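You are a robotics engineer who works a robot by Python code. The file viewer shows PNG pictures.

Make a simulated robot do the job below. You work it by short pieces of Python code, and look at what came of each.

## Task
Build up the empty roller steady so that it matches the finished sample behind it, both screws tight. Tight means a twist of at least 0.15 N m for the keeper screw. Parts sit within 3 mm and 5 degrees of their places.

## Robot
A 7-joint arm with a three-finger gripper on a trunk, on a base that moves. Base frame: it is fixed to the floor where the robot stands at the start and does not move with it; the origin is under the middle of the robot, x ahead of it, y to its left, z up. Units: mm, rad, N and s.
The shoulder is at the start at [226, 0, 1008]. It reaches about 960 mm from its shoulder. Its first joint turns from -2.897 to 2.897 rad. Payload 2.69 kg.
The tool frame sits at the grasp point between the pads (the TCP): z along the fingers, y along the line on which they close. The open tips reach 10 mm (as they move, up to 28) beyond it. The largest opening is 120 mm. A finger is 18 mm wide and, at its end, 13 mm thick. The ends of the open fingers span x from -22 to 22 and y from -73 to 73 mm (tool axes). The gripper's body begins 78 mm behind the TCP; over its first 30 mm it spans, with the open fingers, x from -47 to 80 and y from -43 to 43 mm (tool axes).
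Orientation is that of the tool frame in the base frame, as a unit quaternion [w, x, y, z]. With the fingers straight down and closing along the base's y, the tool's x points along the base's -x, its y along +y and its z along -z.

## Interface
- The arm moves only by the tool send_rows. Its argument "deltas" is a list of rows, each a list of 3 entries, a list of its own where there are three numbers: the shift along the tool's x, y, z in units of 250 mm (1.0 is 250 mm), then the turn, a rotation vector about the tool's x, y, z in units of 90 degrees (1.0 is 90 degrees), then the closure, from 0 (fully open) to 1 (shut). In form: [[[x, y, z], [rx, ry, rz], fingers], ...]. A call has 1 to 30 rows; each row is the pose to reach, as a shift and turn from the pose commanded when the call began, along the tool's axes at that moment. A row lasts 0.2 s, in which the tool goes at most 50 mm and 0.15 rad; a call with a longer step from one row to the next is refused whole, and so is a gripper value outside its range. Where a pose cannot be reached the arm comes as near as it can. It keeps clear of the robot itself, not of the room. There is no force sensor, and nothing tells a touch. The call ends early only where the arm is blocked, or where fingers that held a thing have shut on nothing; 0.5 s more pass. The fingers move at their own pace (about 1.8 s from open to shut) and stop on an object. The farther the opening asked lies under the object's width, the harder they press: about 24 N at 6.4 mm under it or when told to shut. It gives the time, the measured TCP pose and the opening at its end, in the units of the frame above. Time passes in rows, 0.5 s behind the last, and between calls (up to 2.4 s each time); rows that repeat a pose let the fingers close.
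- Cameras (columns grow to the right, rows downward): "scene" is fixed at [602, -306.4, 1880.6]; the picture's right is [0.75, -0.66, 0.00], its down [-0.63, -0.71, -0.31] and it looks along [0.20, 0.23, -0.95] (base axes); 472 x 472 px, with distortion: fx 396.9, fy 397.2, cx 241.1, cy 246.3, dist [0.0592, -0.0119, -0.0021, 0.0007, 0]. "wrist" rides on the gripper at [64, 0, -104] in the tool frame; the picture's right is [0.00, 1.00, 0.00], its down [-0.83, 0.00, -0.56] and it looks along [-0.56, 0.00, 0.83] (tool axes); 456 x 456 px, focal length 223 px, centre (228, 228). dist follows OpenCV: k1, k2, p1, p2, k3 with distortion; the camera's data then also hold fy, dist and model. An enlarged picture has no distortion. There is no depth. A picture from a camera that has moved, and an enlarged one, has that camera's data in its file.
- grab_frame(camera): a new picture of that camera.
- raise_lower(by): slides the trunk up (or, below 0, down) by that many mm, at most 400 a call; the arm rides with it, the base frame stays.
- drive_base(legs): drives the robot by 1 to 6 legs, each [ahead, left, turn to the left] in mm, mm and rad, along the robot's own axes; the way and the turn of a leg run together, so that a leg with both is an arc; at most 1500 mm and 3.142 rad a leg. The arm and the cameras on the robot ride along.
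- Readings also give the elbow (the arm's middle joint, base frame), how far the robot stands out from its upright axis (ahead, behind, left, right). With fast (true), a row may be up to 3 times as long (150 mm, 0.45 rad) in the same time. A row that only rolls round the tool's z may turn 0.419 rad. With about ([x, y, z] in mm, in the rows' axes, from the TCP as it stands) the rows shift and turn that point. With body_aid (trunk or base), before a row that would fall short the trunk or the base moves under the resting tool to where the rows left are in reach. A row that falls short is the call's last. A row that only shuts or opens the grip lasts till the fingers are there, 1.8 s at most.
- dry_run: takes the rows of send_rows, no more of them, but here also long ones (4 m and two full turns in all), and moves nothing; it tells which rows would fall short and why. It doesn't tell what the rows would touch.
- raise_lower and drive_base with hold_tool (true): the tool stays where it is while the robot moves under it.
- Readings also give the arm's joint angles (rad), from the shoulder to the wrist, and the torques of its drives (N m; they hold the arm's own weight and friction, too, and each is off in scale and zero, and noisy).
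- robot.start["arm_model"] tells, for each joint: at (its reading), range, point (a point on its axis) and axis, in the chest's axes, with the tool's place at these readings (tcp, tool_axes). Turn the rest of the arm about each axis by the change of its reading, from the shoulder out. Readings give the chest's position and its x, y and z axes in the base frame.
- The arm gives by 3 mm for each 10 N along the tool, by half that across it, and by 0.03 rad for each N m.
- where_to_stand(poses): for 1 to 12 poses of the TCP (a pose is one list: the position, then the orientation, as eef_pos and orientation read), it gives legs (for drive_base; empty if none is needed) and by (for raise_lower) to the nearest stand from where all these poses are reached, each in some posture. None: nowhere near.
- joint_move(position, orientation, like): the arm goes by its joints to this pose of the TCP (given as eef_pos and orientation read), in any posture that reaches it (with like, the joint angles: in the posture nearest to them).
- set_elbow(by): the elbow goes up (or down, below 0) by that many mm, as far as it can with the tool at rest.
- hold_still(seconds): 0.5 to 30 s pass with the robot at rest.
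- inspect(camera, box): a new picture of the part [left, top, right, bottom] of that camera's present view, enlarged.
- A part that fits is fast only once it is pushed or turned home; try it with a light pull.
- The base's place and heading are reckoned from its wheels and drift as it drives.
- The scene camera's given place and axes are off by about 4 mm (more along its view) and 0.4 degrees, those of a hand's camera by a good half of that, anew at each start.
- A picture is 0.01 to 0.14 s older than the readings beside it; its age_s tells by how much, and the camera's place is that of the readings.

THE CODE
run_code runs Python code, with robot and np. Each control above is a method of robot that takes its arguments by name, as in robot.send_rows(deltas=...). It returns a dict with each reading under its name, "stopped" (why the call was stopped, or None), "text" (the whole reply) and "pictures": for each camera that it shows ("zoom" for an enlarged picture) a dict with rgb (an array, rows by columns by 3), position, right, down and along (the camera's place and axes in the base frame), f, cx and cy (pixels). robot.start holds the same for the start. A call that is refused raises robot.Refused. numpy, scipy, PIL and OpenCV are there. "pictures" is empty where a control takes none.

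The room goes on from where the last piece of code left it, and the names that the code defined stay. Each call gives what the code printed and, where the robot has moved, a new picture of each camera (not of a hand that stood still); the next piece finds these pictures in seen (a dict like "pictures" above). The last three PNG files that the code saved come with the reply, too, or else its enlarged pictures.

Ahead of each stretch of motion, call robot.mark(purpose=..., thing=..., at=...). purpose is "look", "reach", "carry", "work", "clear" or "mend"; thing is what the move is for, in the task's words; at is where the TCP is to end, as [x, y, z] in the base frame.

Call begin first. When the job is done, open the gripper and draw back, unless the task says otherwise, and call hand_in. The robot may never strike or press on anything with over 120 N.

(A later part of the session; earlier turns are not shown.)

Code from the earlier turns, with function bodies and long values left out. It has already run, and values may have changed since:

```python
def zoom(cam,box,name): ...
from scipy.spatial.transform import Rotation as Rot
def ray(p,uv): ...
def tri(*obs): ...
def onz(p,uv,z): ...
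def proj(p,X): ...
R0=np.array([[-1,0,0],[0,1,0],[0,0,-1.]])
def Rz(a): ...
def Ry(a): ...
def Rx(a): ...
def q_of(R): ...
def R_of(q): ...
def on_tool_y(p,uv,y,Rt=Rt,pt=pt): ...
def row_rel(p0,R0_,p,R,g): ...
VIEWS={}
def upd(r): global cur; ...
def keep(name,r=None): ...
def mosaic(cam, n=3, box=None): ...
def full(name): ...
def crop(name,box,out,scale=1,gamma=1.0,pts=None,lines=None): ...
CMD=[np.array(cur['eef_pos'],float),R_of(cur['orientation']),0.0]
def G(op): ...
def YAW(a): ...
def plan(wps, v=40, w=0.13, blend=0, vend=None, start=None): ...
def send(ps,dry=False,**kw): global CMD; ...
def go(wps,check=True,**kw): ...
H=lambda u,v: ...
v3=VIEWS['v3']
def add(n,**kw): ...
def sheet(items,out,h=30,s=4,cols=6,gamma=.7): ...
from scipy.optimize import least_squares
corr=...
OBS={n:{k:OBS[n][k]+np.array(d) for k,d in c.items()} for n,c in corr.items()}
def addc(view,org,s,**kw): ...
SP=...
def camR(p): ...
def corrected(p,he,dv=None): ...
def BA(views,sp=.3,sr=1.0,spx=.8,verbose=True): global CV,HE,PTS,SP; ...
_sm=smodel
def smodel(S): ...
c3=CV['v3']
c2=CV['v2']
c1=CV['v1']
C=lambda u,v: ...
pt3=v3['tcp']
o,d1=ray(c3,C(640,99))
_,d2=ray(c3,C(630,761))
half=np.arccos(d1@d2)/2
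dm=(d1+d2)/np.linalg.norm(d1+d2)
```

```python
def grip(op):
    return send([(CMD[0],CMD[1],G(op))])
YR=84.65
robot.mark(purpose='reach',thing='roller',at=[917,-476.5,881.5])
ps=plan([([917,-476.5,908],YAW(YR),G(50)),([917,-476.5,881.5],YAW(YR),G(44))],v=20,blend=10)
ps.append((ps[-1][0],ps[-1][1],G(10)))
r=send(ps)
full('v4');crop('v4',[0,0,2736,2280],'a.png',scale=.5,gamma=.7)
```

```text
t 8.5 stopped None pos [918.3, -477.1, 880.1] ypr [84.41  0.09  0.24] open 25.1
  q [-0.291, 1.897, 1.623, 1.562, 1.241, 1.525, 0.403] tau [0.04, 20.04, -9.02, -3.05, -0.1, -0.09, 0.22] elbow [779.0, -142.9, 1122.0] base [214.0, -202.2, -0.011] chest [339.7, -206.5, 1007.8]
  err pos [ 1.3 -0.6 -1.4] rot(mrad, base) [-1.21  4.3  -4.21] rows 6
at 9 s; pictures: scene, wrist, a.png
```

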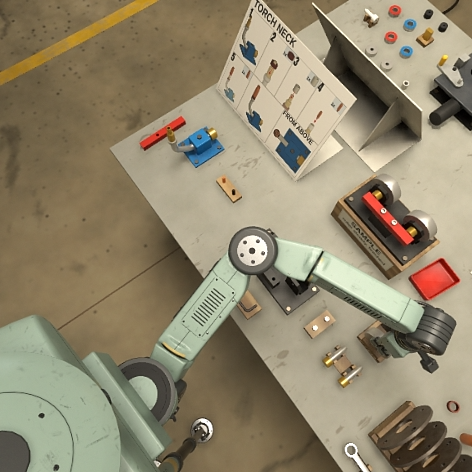

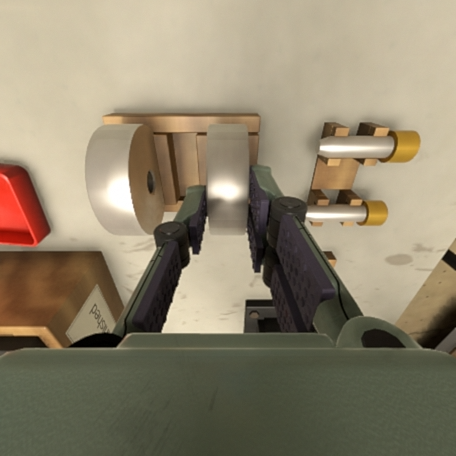

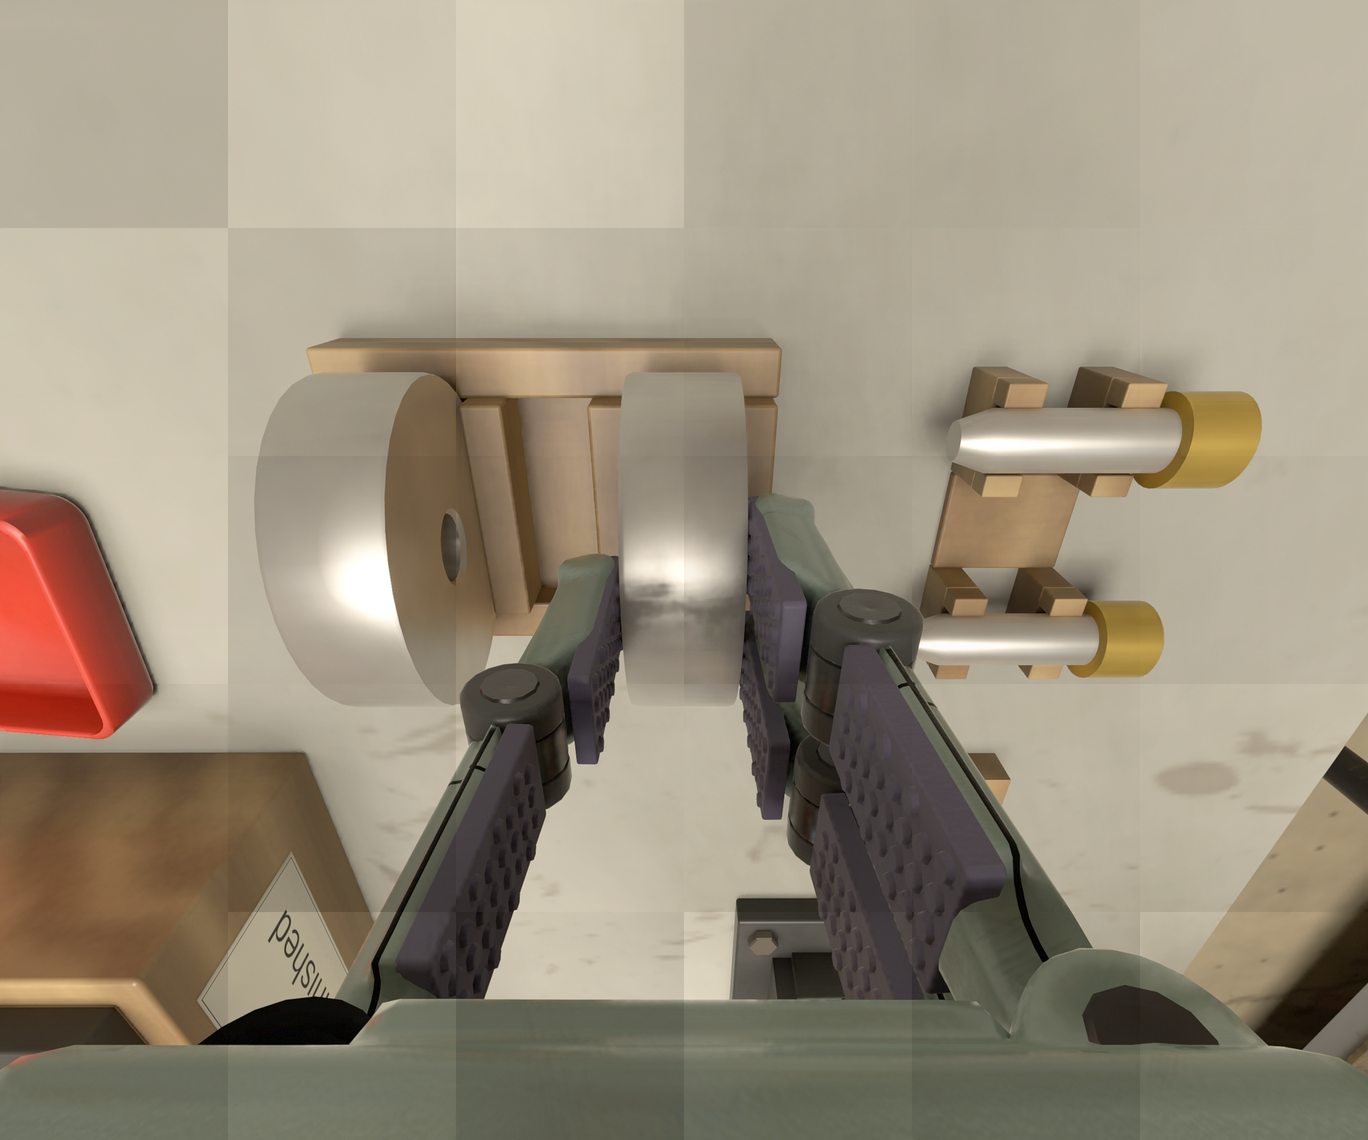

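```python
def SW(u,w,z,S=None):
    S=S or SP
    return np.array([S['x0'],S['y0'],0])+Rz(S['yaw'])@np.array([u,w,z],float)
uc=(SP['u2']+SP['u3'])/2
robot.mark(purpose='carry',thing='roller',at=list(map(float,SW(uc,SP['d'],898))))
r=go([([917,-476.5,935],YAW(YR),G(10),25),([895,-400,985],YAW(YR),G(10)),(SW(uc,-15,980),YAW(YR),G(10))],v=40,blend=30)
full('v5');crop('v5',[0,0,2736,2280],'a.png',scale=.5,gamma=.7)
```

```text
t 11.9 stopped None pos [881.9, -177.5, 981.9] ypr [84.41  0.09  0.24] open 25.1
  q [-1.072, 1.902, 1.26, 1.848, 1.159, 1.763, 0.791] tau [-0.19, 18.49, -11.87, -4.69, -0.19, -0.03, 0.2] elbow [635.7, 70.3, 1136.6] base [214.0, -202.2, -0.011] chest [340.2, -206.5, 1007.9]
  err pos [0.96 1.29 1.9 ] rot(mrad, base) [-1.21  4.3  -4.21] rows 12
at 12 s; pictures: scene, wrist, a.png
```

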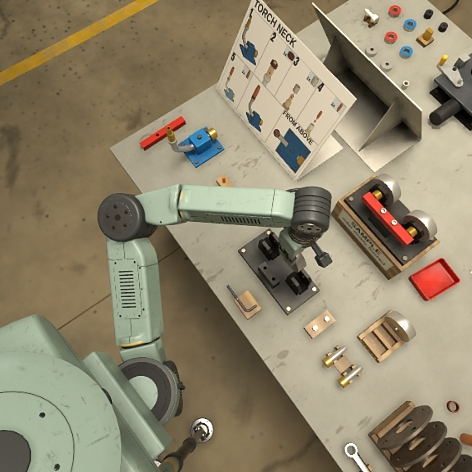

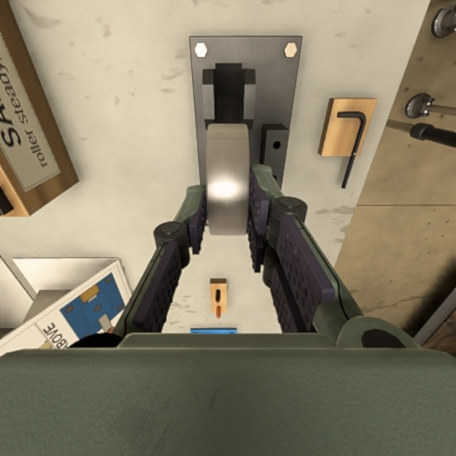

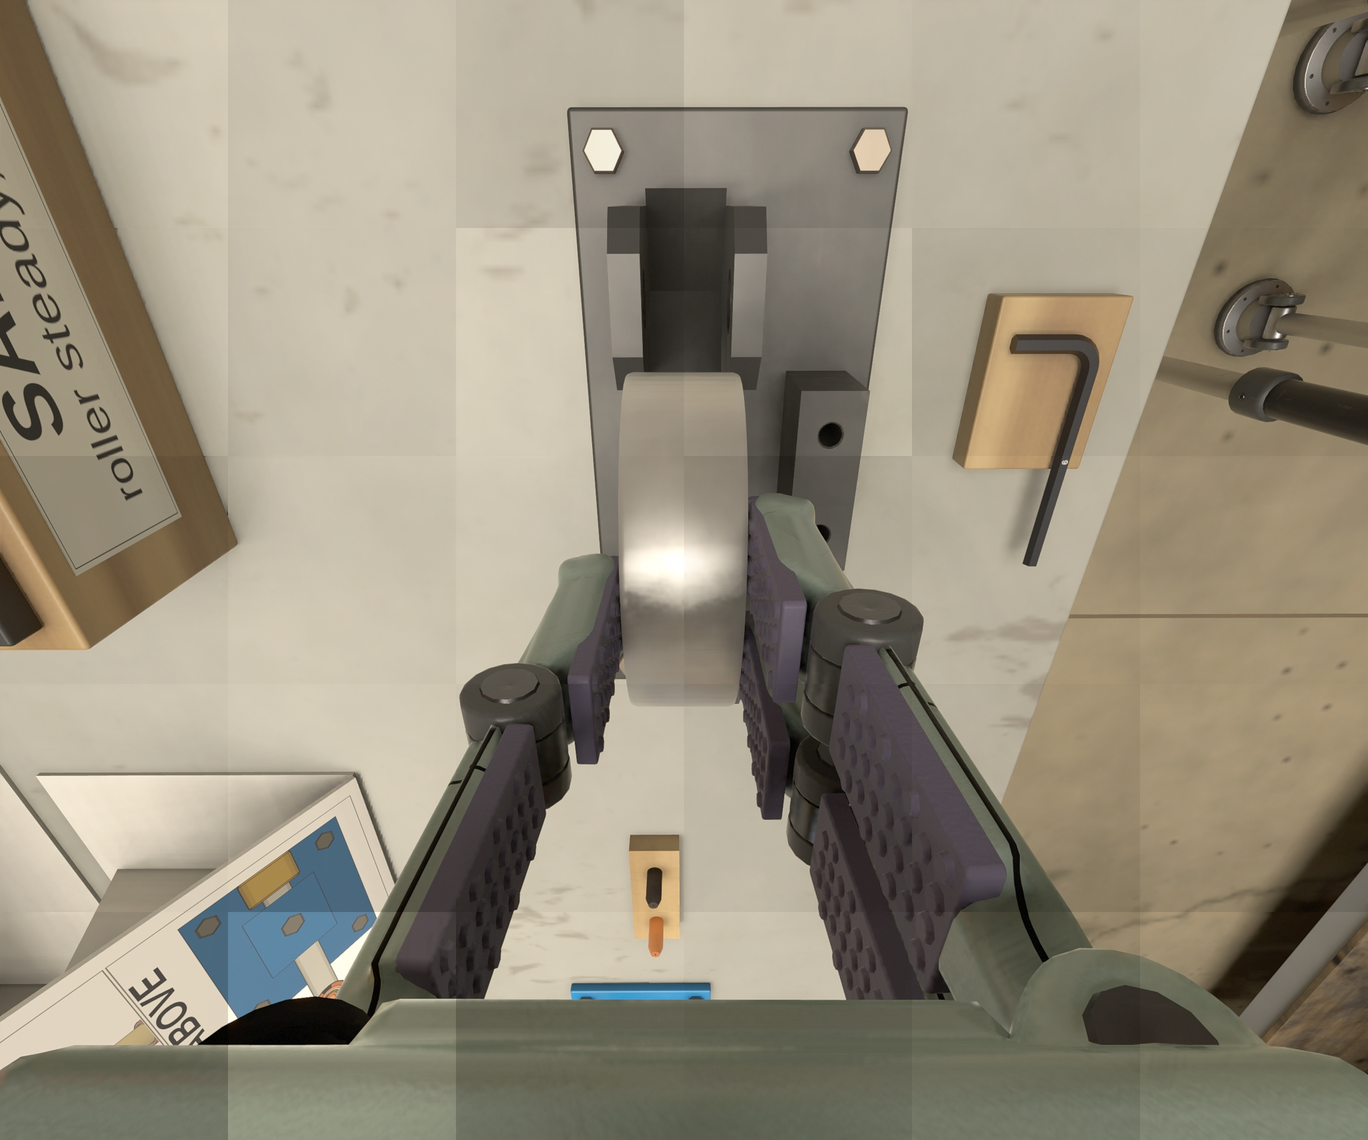

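```python
crop('v5',[1100,180,1860,960],'a.png',scale=1.8,gamma=.55)
crop('v4',[1820,700,2560,1400],'b.png',scale=1.8,gamma=.7)
crop('v5',[1050,700,1750,1700],'c.png',scale=1.4,gamma=.7)
```

```text
at 12 s; pictures: a.png, b.png, c.png
```

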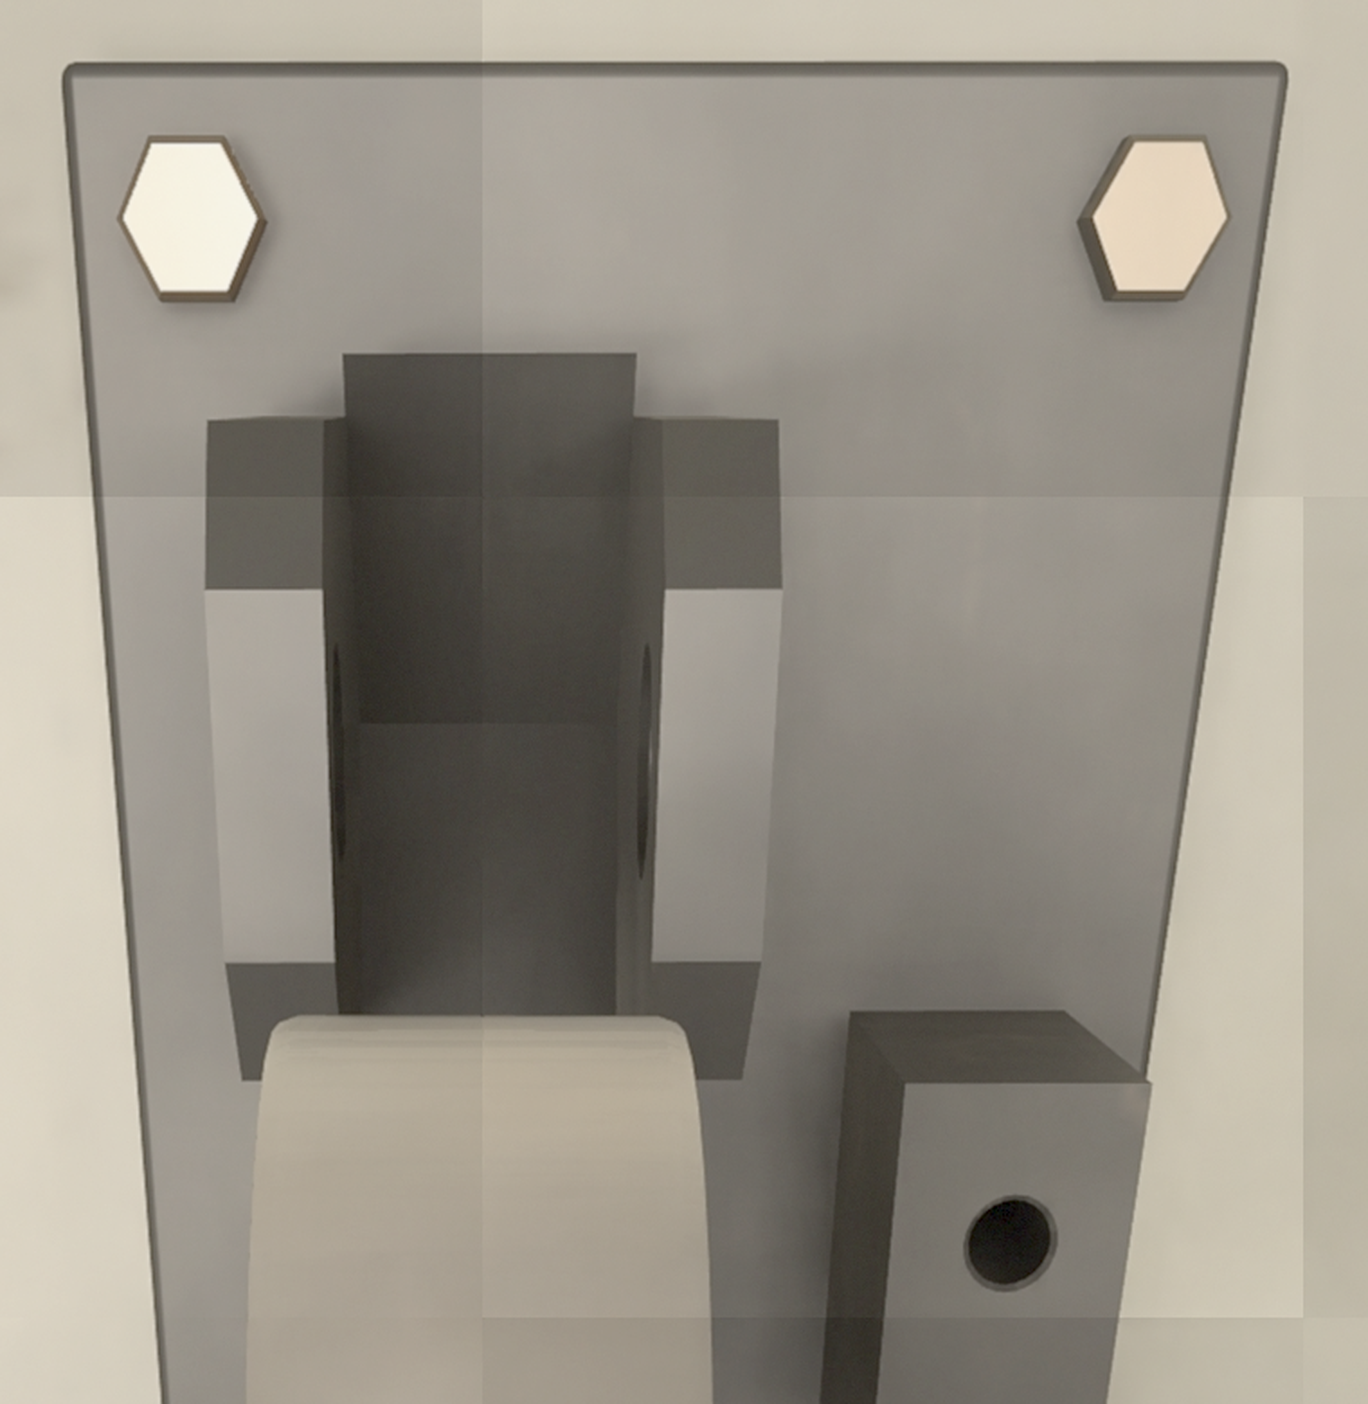

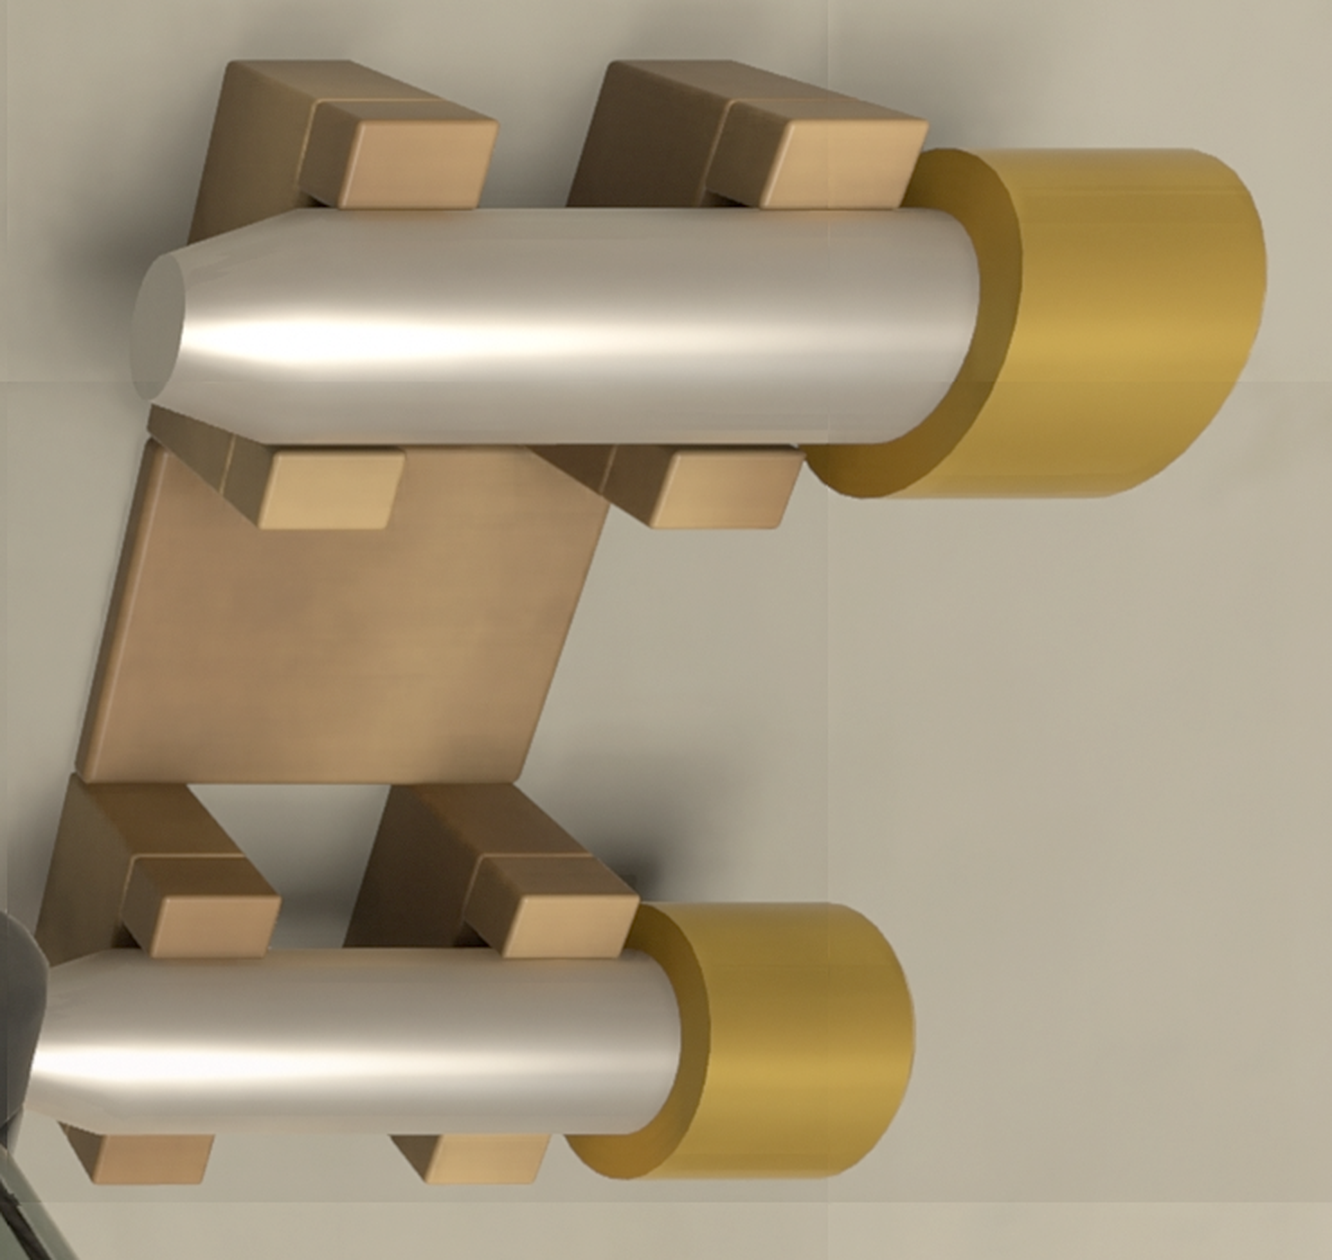

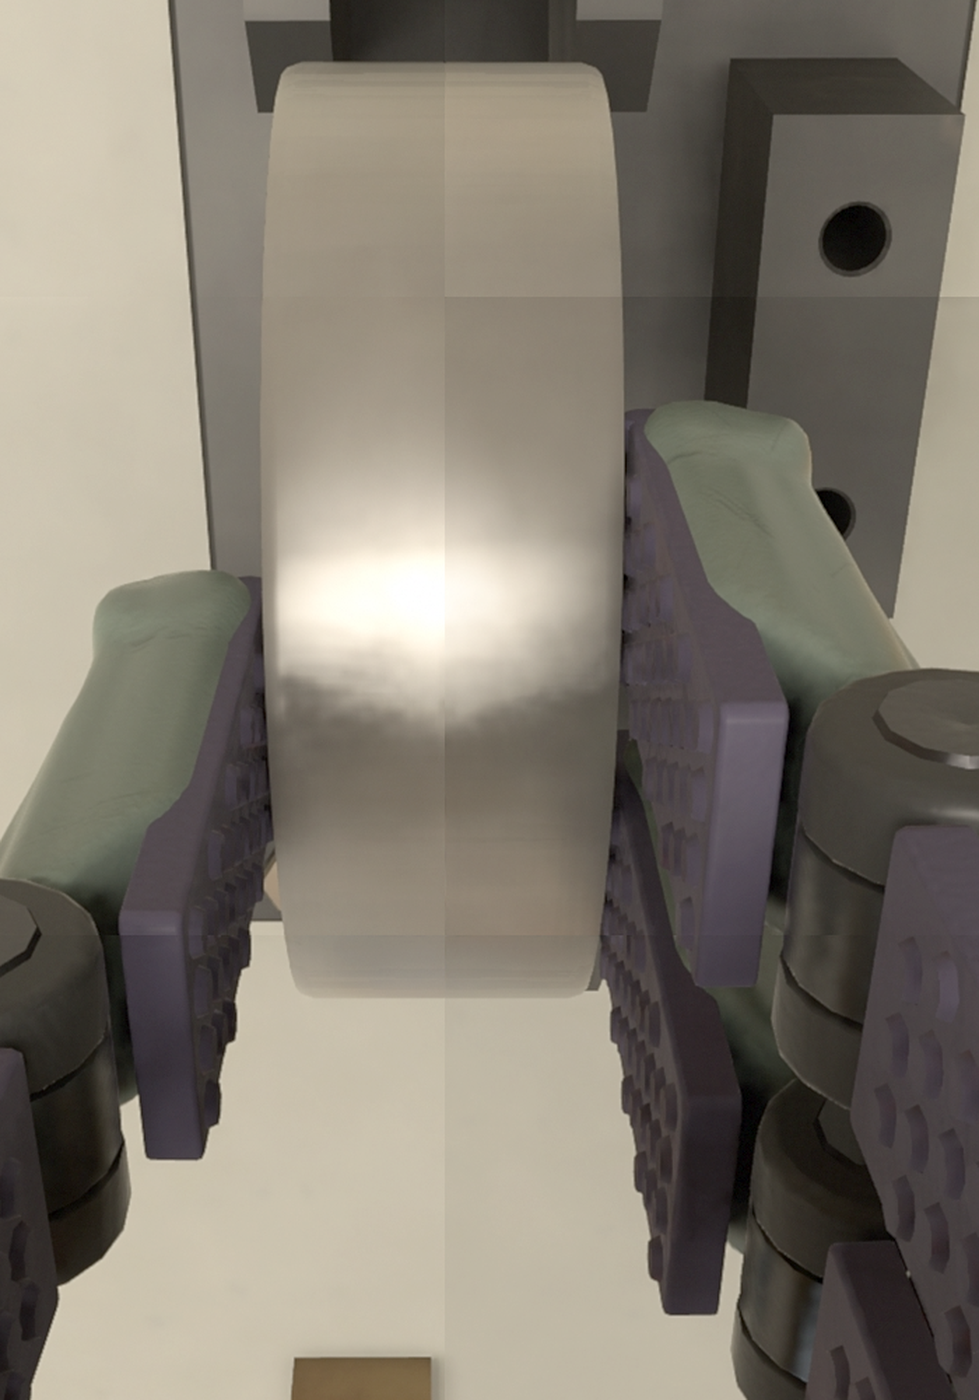

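```python
addc('v5',(1100,180),1.8,boltFR=(190,218),boltNR=(1160,217),R4os=(207,421),R3os=(323,420.5),R2os=(662,420),R1os=(779,420),R4ot=(205,590),R3ot=(322,589.5),R2ot=(665,589),R1ot=(783,589),
 R4it=(226,963),R3it=(335,963),R2it=(653,962),R1it=(762,962),R4is=(242,1080),R1is=(742,1079),blkFRb=(850,1011),blkNRb=(1064,1011),blkFRt=(905,1083),blkNRt=(1152,1082),holeR=(1010.5,1244))
addc('v4',(1820,700),1.8,B_tr=(419.5,164.5),B_hr=(844,164),B_tl=(331,489),B_hl=(727,489),A_tr=(215,926),A_hr=(571,926))
addc('v3',(1760,660),2,B_tr=(370,167),B_hr=(742.5,170))
add('keydot',v5=(1064.7,462.3));add('boltFR',v4=(764,945))
BA(['v1','v2','v3','v4','v5'],sp=.6,sr=2)
for k in ['v2','v3','v4','v5']:
    for v,t in ((VIEWS[k],'rep'),(CV[k],'fit')):
        print(k,t,'vs cmd',v['cmd'][1].T@(v['position']-v['cmd'][0]),1000*v['cmd'][1].T@v['right'],1000*v['cmd'][1].T@v['along'])
def roller_cam(c,top,bot,D=79.5):
    o,d1=ray(c,top);_,d2=ray(c,bot)
    half=np.arccos(d1@d2)/2;dm=(d1+d2)/np.linalg.norm(d1+d2)
    return o+dm*D/2/np.sin(half)
def toS(X,S=None):
    S=S or SP
    return Rz(-S['yaw'])@(np.array(X)-np.array([S['x0'],S['y0'],0]))
top=(1366,700+62/1.4);bot=(1366.5,700+997/1.4)
for D in (78,79,80):
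    print(D,'v3',roller_cam(CV['v3'],C(640,99),C(630,761),D),'v4',roller_cam(CV['v4'],top,bot,D),'v5 in S',toS(roller_cam(CV['v5'],top,bot,D)))
print('cam right in S',Rz(-SP['yaw'])@CV['v5']['right']*1000)
```

```text
rms px 0.41 HE [ 0.41 -1.64 -1.06 -2.58 -0.84  0.97] sd [0.82 1.64 2.22 1.48 1.73 2.13]
dv [[-0.01  0.18 -0.31  0.35 -0.24 -1.24]
 [ 0.15 -0.26  0.41  0.21  1.74 -0.23]
 [-0.48 -0.28 -0.65  0.89 -2.04 -0.1 ]
 [ 0.26  0.72 -0.22 -3.35 -0.51  1.55]
 [ 0.07 -0.38  0.76  0.53  0.78  0.31]]
{'x0': 830.6, 'y0': -158.98, 'yaw': -5.37, 'zp': 795.44, 'bu': 11.97, 'bw': 33.89, 'zb': 836.71, 's': 18.87, 'd': 61.72, 'u1': 29.85, 'u2': 38.94, 'u3': 65.31, 'u4': 74.26, 'cw': 23.85, 'zs': 856.87, 'tw': 13.0, 'zt': 866.72, 'zh': 847.36, 'un': -10.76, 'uf': 79.89, 'wb': 102.59, 'zbolt': 800.1, 'cwb': 25.84}
sd {'x0': 0.7, 'y0': 0.64, 'yaw': 0.14, 'zp': 2.82, 'bu': 0.07, 'bw': 0.12, 'zb': 2.77, 's': 0.12, 'd': 0.19, 'u1': 0.12, 'u2': 0.15, 'u3': 0.22, 'u4': 0.24, 'cw': 0.08, 'zs': 2.75, 'tw': 0.05, 'zt': 2.74, 'zh': 2.76, 'un': 0.12, 'uf': 0.25, 'wb': 0.31, 'zbolt': 2.8, 'cwb': 0.16}
keydot [ 724.37 -148.72  803.18]; screw1 [ 825.38 -343.54  815.29]; sbNR [ 803.9  -359.61  797.24]; sbFL [ 886.68 -331.28  797.51]; sbFR [ 883.27 -367.04  797.04]; kbFR [ 757.73 -211.9   796.94]; kbFL [ 763.64 -147.78  796.32]; A_hl [ 806.6  -415.43  806.9 ]; A_tl [ 836.34 -418.04  807.19]; B_hl [ 800.93 -474.77  807.08]; B_tl [ 830.73 -477.64  807.13]; A_tr [ 834.24 -441.01  807.28]; A_hr [ 804.55 -438.2   807.45]; B_tr [ 828.68 -500.55  807.54]; B_hr [ 798.57 -497.55  806.77]; 
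worst [(('R2ot', 'v1'), array([ 1.5, -0.9])), (('R3os', 'v1'), array([-0.1, -1.6])), (('blkFLt', 'v1'), array([-1.4, -0.6])), (('L1it', 'v1'), array([1.5, 0.4])), (('L3ot', 'v1'), array([1. , 0.8]))]
v2 rep vs cmd [  63.09   -1.76 -109.  ] [  2.8  999.94  -3.3 ] [-553.48    4.34  832.8 ]
v2 fit vs cmd [  65.03   -1.21 -108.49] [  2.72 999.99  -4.46] [-555.46    5.22  831.53]
v3 rep vs cmd [  62.84    0.02 -105.2 ] [  1.56 999.97  -4.1 ] [-554.34    4.23  832.3 ]
v3 fit vs cmd [  65.39   -0.05 -105.56] [  -0.77 1000.     -2.16] [-555.72    1.37  831.37]
v4 rep vs cmd [  65.12   -1.78 -105.7 ] [   1.45 1000.02   -2.6 ] [-555.25    2.88  831.7 ]
v4 fit vs cmd [  66.6    -1.11 -106.25] [ -1.42 999.99  -2.85] [-560.14    1.56  828.4 ]
v5 rep vs cmd [  62.24   -2.57 -107.8 ] [  -0.46 1000.     -4.4 ] [-555.71    3.33  831.3 ]
v5 fit vs cmd [  64.09   -2.08 -106.92] [ -1.61 999.99  -5.05] [-557.46    3.3   830.2 ]
78 v3 [ 916.98 -478.5   832.7 ] v4 [ 917.76 -478.91  832.71] v5 in S [ 53.59 -15.33 931.68]
79 v3 [ 916.97 -477.66  830.04] v4 [ 917.83 -478.09  830.73] v5 in S [ 53.59 -14.52 929.69]
80 v3 [ 916.96 -476.81  827.38] v4 [ 917.91 -477.27  828.74] v5 in S [ 53.58 -13.7  927.7 ]
cam right in S [-999.99    1.28    5.05]
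at 12 s; pictures: none, as the robot has not moved
```

```python
TILT=Rot.from_rotvec([0.0005,-0.004,0]).as_matrix()
def YAW(a): return TILT@Rz(a)@R0
r=go([(SW(50.4,45,977),YAW(YR),G(10)),(SW(50.4,61.2,961),YAW(YR),G(10),20)],v=35,blend=15)
full('v6');crop('v6',[1000,0,2000,1500],'a.png',scale=.9,gamma=.55)
```

```text
t 13.4 stopped None pos [886.7, -103.5, 960.8] ypr [84.41  0.09  0.24] open 25.1
  q [-1.197, 1.838, 1.281, 1.827, 1.23, 1.775, 0.955] tau [0.29, 19.78, -11.83, -3.55, -0.17, -0.01, 0.15] elbow [602.5, 100.5, 1113.4] base [213.9, -202.2, -0.011] chest [340.2, -206.5, 1007.9]
  err pos [ 0.19 -0.74 -0.2 ] rot(mrad, base) [-1.71  8.3  -4.21] rows 5
at 13 s; pictures: scene, wrist, a.png
```

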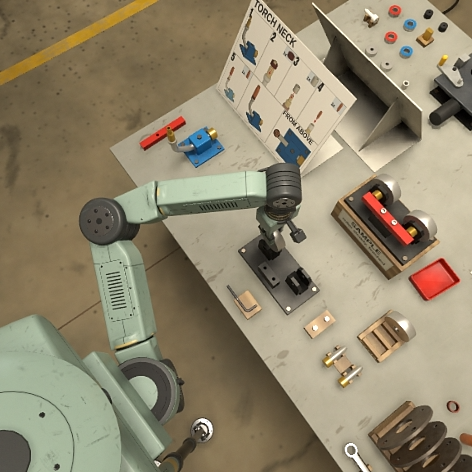

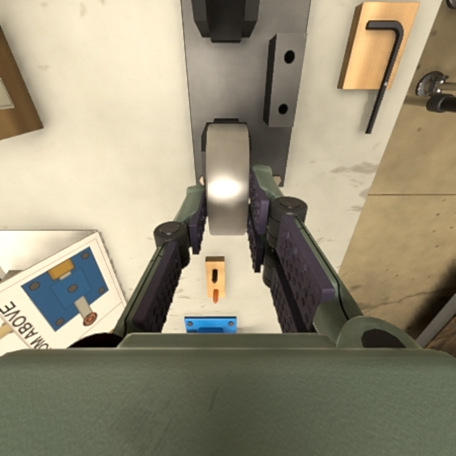

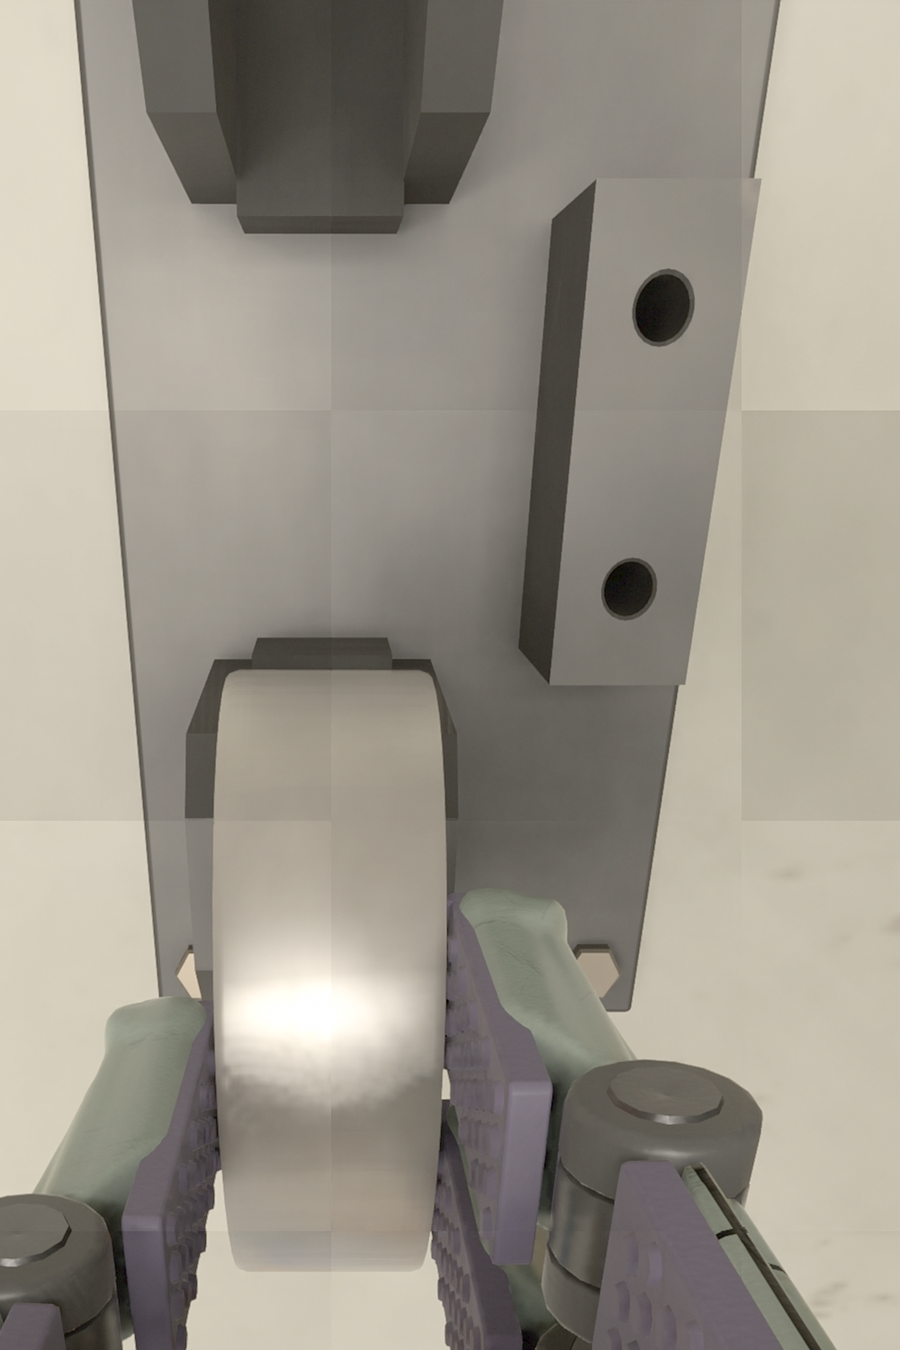

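```python
addc('v6',(1000,0),.9,R4is=(146,112),R3is=(217,112),R2is=(421,112),R1is=(490,112),R4ib=(191,203),R1ib=(449,203),blkFRt=(596,180),blkNRt=(761,179),blkFLt=(551,684),blkNLt=(685,684),blkFRb=(552,219),blkFLb=(519,648),holeR=(663.5,307.5),holeL=(629,588),L4ib=(215,660),L1ib=(430,660),L4is=(186,733),L1is=(457,733),L4it=(185,818),L1it=(458,818))
VL=['v1','v2','v3','v4','v5','v6']
BA(VL,sp=.6,sr=2,verbose=False)
print({k:round(float(v),2) for k,v in SP.items()})
def vscmd(ks):
    for k in ks:
        for v,t in ((VIEWS[k],'rep'),(CV[k],'fit')):
            print(k,t,'vs cmd',v['cmd'][1].T@(v['position']-v['cmd'][0]),1000*v['cmd'][1].T@v['right'],1000*v['cmd'][1].T@v['along'])
vscmd(['v5','v6'])
for k in ('v5','v6'):
    print(k,toS(roller_cam(CV[k],top,bot,79)),'cmd',toS(VIEWS[k]['cmd'][0]),'right',Rz(-SP['yaw'])@CV[k]['right']*1000)
crop('v6',[1150,650,1600,1000],'a.png',scale=3,gamma=.5)
```

```text
rms px 0.44 HE [ 0.45 -1.83 -1.18 -2.93 -0.72  1.28] sd [0.67 1.58 2.22 1.18 1.4  1.8 ]
{'x0': 830.45, 'y0': -158.89, 'yaw': -5.38, 'zp': 795.31, 'bu': 11.95, 'bw': 33.83, 'zb': 836.63, 's': 18.9, 'd': 61.76, 'u1': 29.93, 'u2': 38.98, 'u3': 65.37, 'u4': 74.38, 'cw': 23.88, 'zs': 856.76, 'tw': 13.0, 'zt': 866.64, 'zh': 847.25, 'un': -10.74, 'uf': 79.97, 'wb': 102.63, 'zbolt': 800.01, 'cwb': 25.76}
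v5 rep vs cmd [  62.24   -2.57 -107.8 ] [  -0.46 1000.     -4.4 ] [-555.71    3.33  831.3 ]
v5 fit vs cmd [  64.23   -2.05 -107.05] [ -1.77 999.98  -5.26] [-558.03    3.38  829.81]
v6 rep vs cmd [  63.21   -1.62 -105.85] [  0.33 999.9   -7.04] [-554.14    6.02  832.47]
v6 fit vs cmd [  65.52   -1.15 -105.76] [ -1.5  999.97  -7.58] [-556.4     5.47  830.9 ]
v5 [ 53.68 -14.62 929.86] cmd [ 52.13 -15.09 980.  ] right [-999.99    1.33    5.26]
v6 [ 51.02  60.05 909.45] cmd [ 50.55  61.13 961.  ] right [-999.99    1.06    3.65]
at 13 s; pictures: a.png
```

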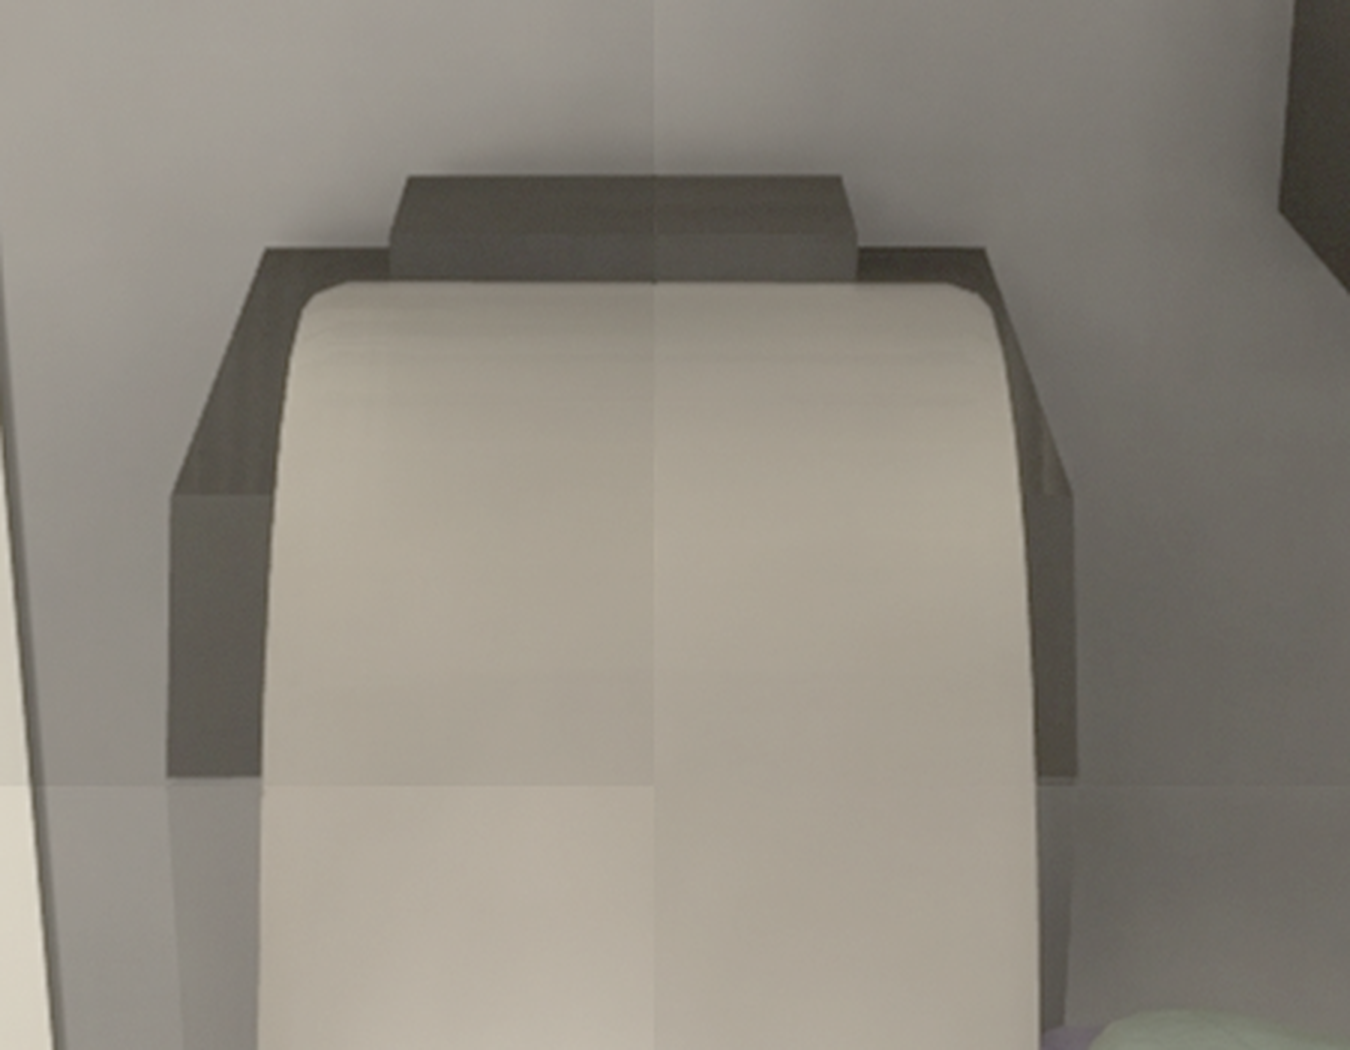

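```python
def onS(c,uv,axis,val):
    o,d=ray(c,uv);o=toS(o);d=Rz(-SP['yaw'])@d
    return o+d*(val-o[axis])/d[axis]
X,e=tri((CV['v5'],(1100+637/1.8,180+353/1.8)),(CV['v3'],(1400+717/2.5,1560+615/2.5)));print('V top',toS(X),e)
print('V bottom',onS(CV['v5'],(1100+490/1.8,180+722/1.8),1,-SP['d']))
def shiftS(du,dw,dz): return CMD[0]+Rz(SP['yaw'])@np.array([du,dw,dz],float)
r=go([(shiftS(1.05,1.6,-2),CMD[1],G(10),3),(shiftS(1.05,1.6,-16),CMD[1],G(10),7)])
full('v7');crop('v7',[1000,0,2000,1500],'a.png',scale=.9,gamma=.55)
```

```text
V top [ 38.95 -91.62 817.37] [0.1, 0.1]
V bottom [ 51.92 -61.76 797.34]
t 14.6 stopped None pos [886.9, -100.9, 944.4] ypr [84.41  0.01  0.16] open 25.1
  q [-1.204, 1.817, 1.304, 1.848, 1.257, 1.752, 0.953] tau [-0.29, 19.23, -11.98, -3.4, -0.17, 0.07, 0.15] elbow [597.7, 102.1, 1104.6] base [214.0, -202.1, -0.011] chest [340.8, -204.0, 1007.8]
  err pos [-0.8   0.36 -0.6 ] rot(mrad, base) [-0.36  6.83 -4.21] rows 5
at 15 s; pictures: scene, wrist, a.png
```

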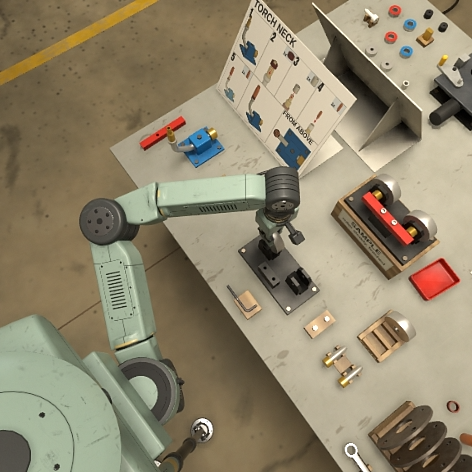

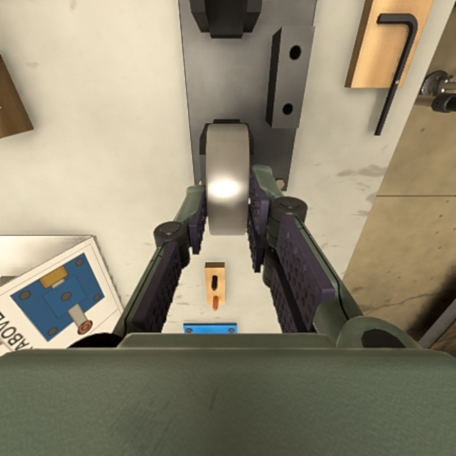

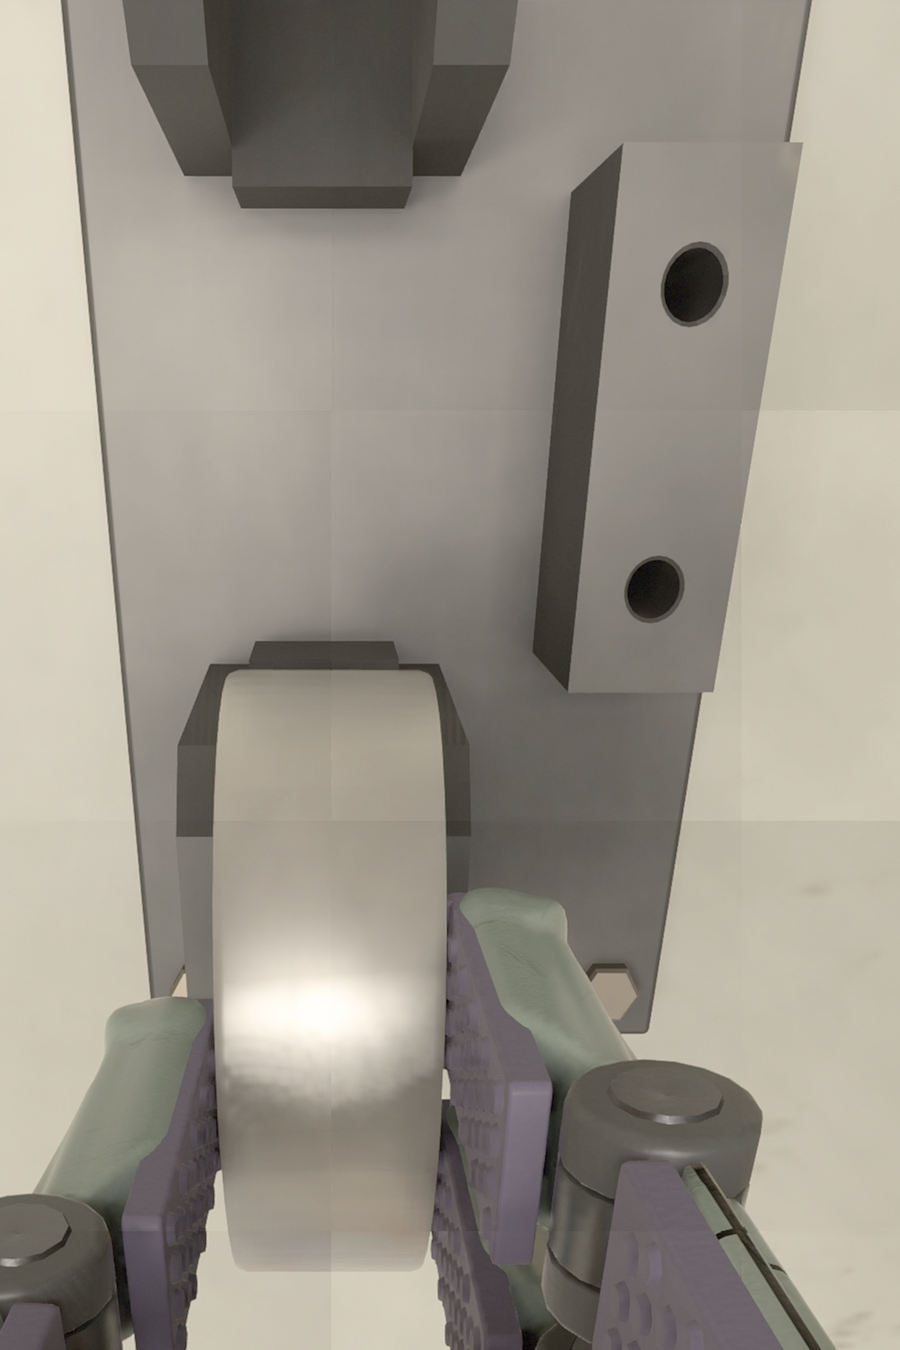

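```python
ps=plan([(shiftS(.6,0,-15),CMD[1],G(10),15),(shiftS(.6,0,-48),CMD[1],G(10),13)])
ps.append((ps[-1][0],ps[-1][1],G(46)))
r=send(ps)
PL1=CMD[0].copy()
full('v8');crop('v8',[800,0,2200,1600],'a.png',scale=.8,gamma=.55)
```

```text
t 16.3 stopped None pos [887.6, -100.8, 898.1] ypr [84.41 -0.16  0.01] open 46.0
  q [-1.215, 1.759, 1.375, 1.899, 1.328, 1.689, 0.941] tau [0.19, 16.95, -8.85, -2.23, -0.16, -0.01, 0.18] elbow [598.9, 110.0, 1081.6] base [213.9, -202.1, -0.011] chest [340.3, -203.8, 1008.2]
  err pos [-0.7   0.52  1.1 ] rot(mrad, base) [ 2.33  3.87 -4.21] rows 6
at 16 s; pictures: scene, wrist, a.png
```

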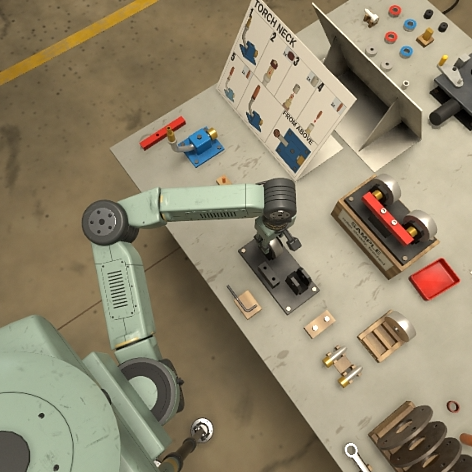

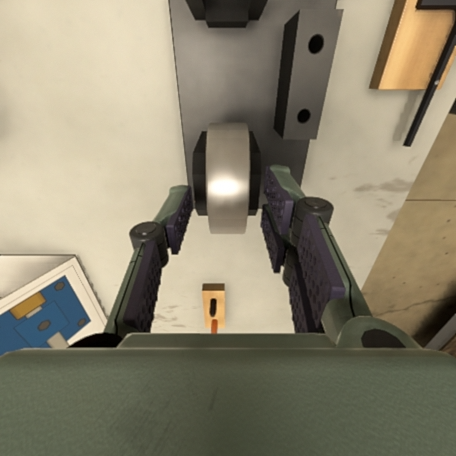

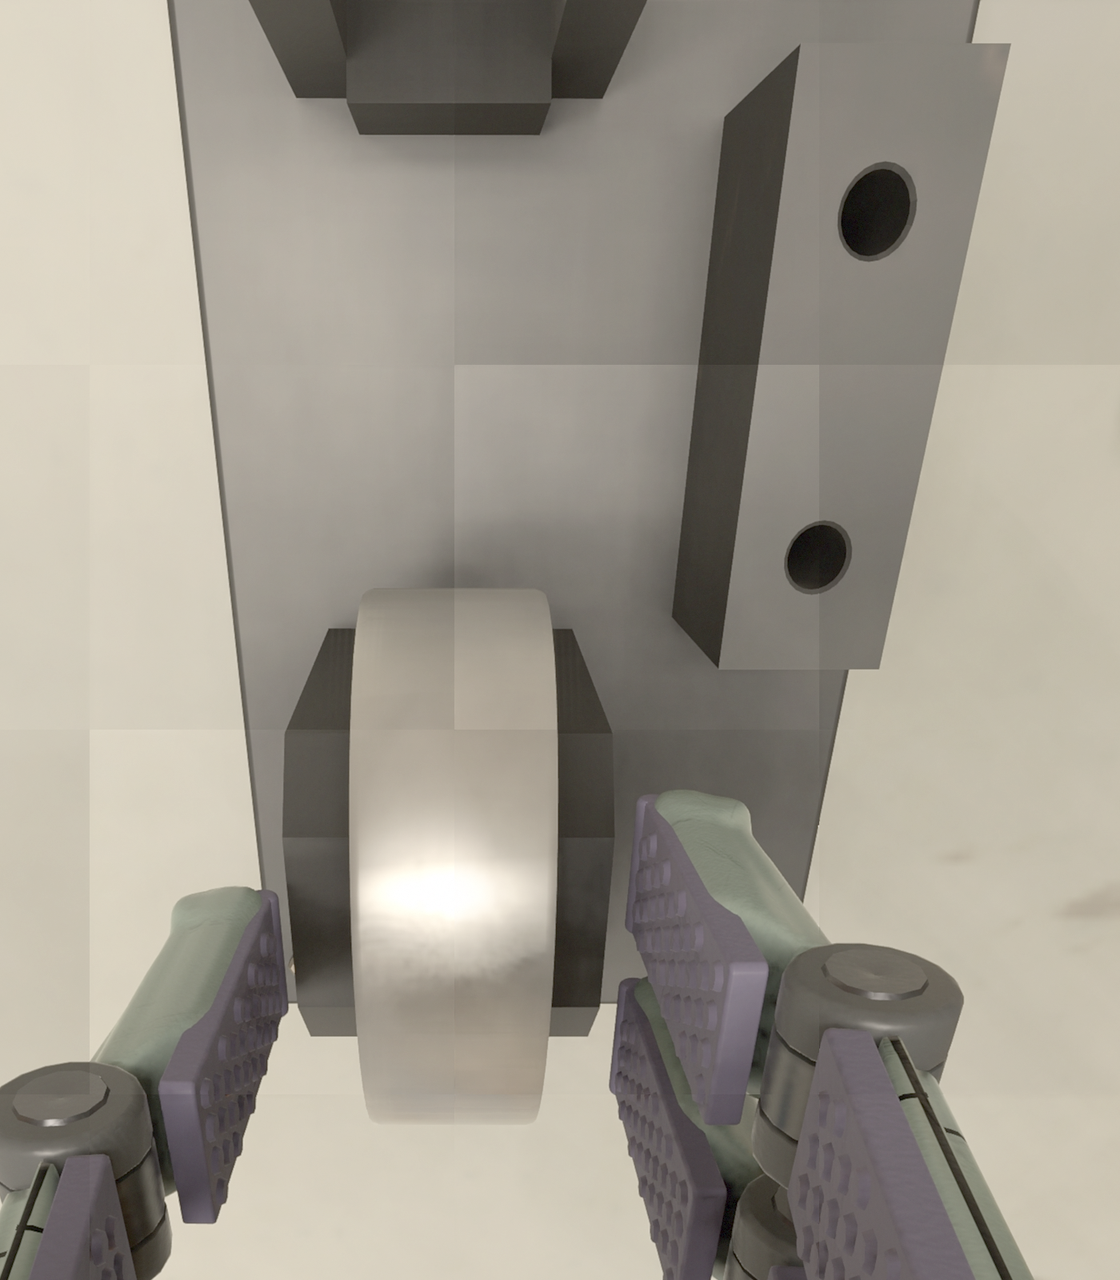

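```python
addc('v8',(800,0),.8,R4ib=(296,98),R1ib=(603,98),blkFRt=(800,44),blkNRt=(1011,43),blkFLt=(719,668),blkNLt=(879,669),blkFRb=(724,118),blkFLb=(672,615),holeR=(877,212),holeL=(818,557.5),L4ib=(329,629),L1ib=(572,629),L4is=(285,733),L1is=(612,733),L4it=(283,837),L1it=(614,837),L4ot=(298,1006),L1ot=(600,1007),L4os=(309,1036),L1os=(588,1036))
VL.append('v8');BA(VL,sp=.6,sr=2,verbose=False)
print('roller rest',toS(roller_cam(CV['v8'],(800+454/.8,588/.8),(800+454/.8,1124/.8),79)),SP['zh'],SP['d'])
print('far hole',tri((CV['v2'],H(142,413)),(CV['v3'],(900+177/1.25,620+444/1.25)),(CV['v4'],H(454,546))))
robot.mark(purpose='reach',thing='second roller',at=[985.6,-483.5,881.5])
ps=plan([(shiftS(0,0,45),YAW(YR),G(46),30),([985.6,-483.5,940],YAW(YR),G(46),48),([985.6,-483.5,881.5],YAW(YR),G(46),22)],blend=25)
ps.append((ps[-1][0],ps[-1][1],G(10)))
send(ps,dry=True)
r=send(ps)
full('v9');crop('v9',[0,0,2736,2280],'a.png',scale=.5,gamma=.7)
```

```text
rms px 0.49 HE [ 0.58 -1.75 -1.13 -2.63 -1.12  1.07] sd [0.62 1.55 2.21 1.03 1.26 1.66]
roller rest [ 51.42  61.23 847.17] 847.1644337486532 61.75076712405893
far hole (array([ 974.9 , -483.25,  829.19]), [0.2, 0.23, 0.2])
dry: every row is in reach
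t 20.4 stopped None pos [985.3, -486.1, 882.9] ypr [84.49 -0.16  0.01] open 25.1
  q [-0.18, 1.806, 1.592, 1.267, 1.34, 1.621, 0.567] tau [0.51, 22.33, -8.44, -1.69, -0.34, 0.13, 0.17] elbow [790.4, -182.9, 1092.2] base [214.0, -202.2, -0.011] chest [340.4, -203.8, 1008.1]
  err pos [-0.3 -2.6  1.4] rot(mrad, base) [ 2.33  3.87 -2.86] rows 15
at 20 s; pictures: scene, wrist, a.png
```

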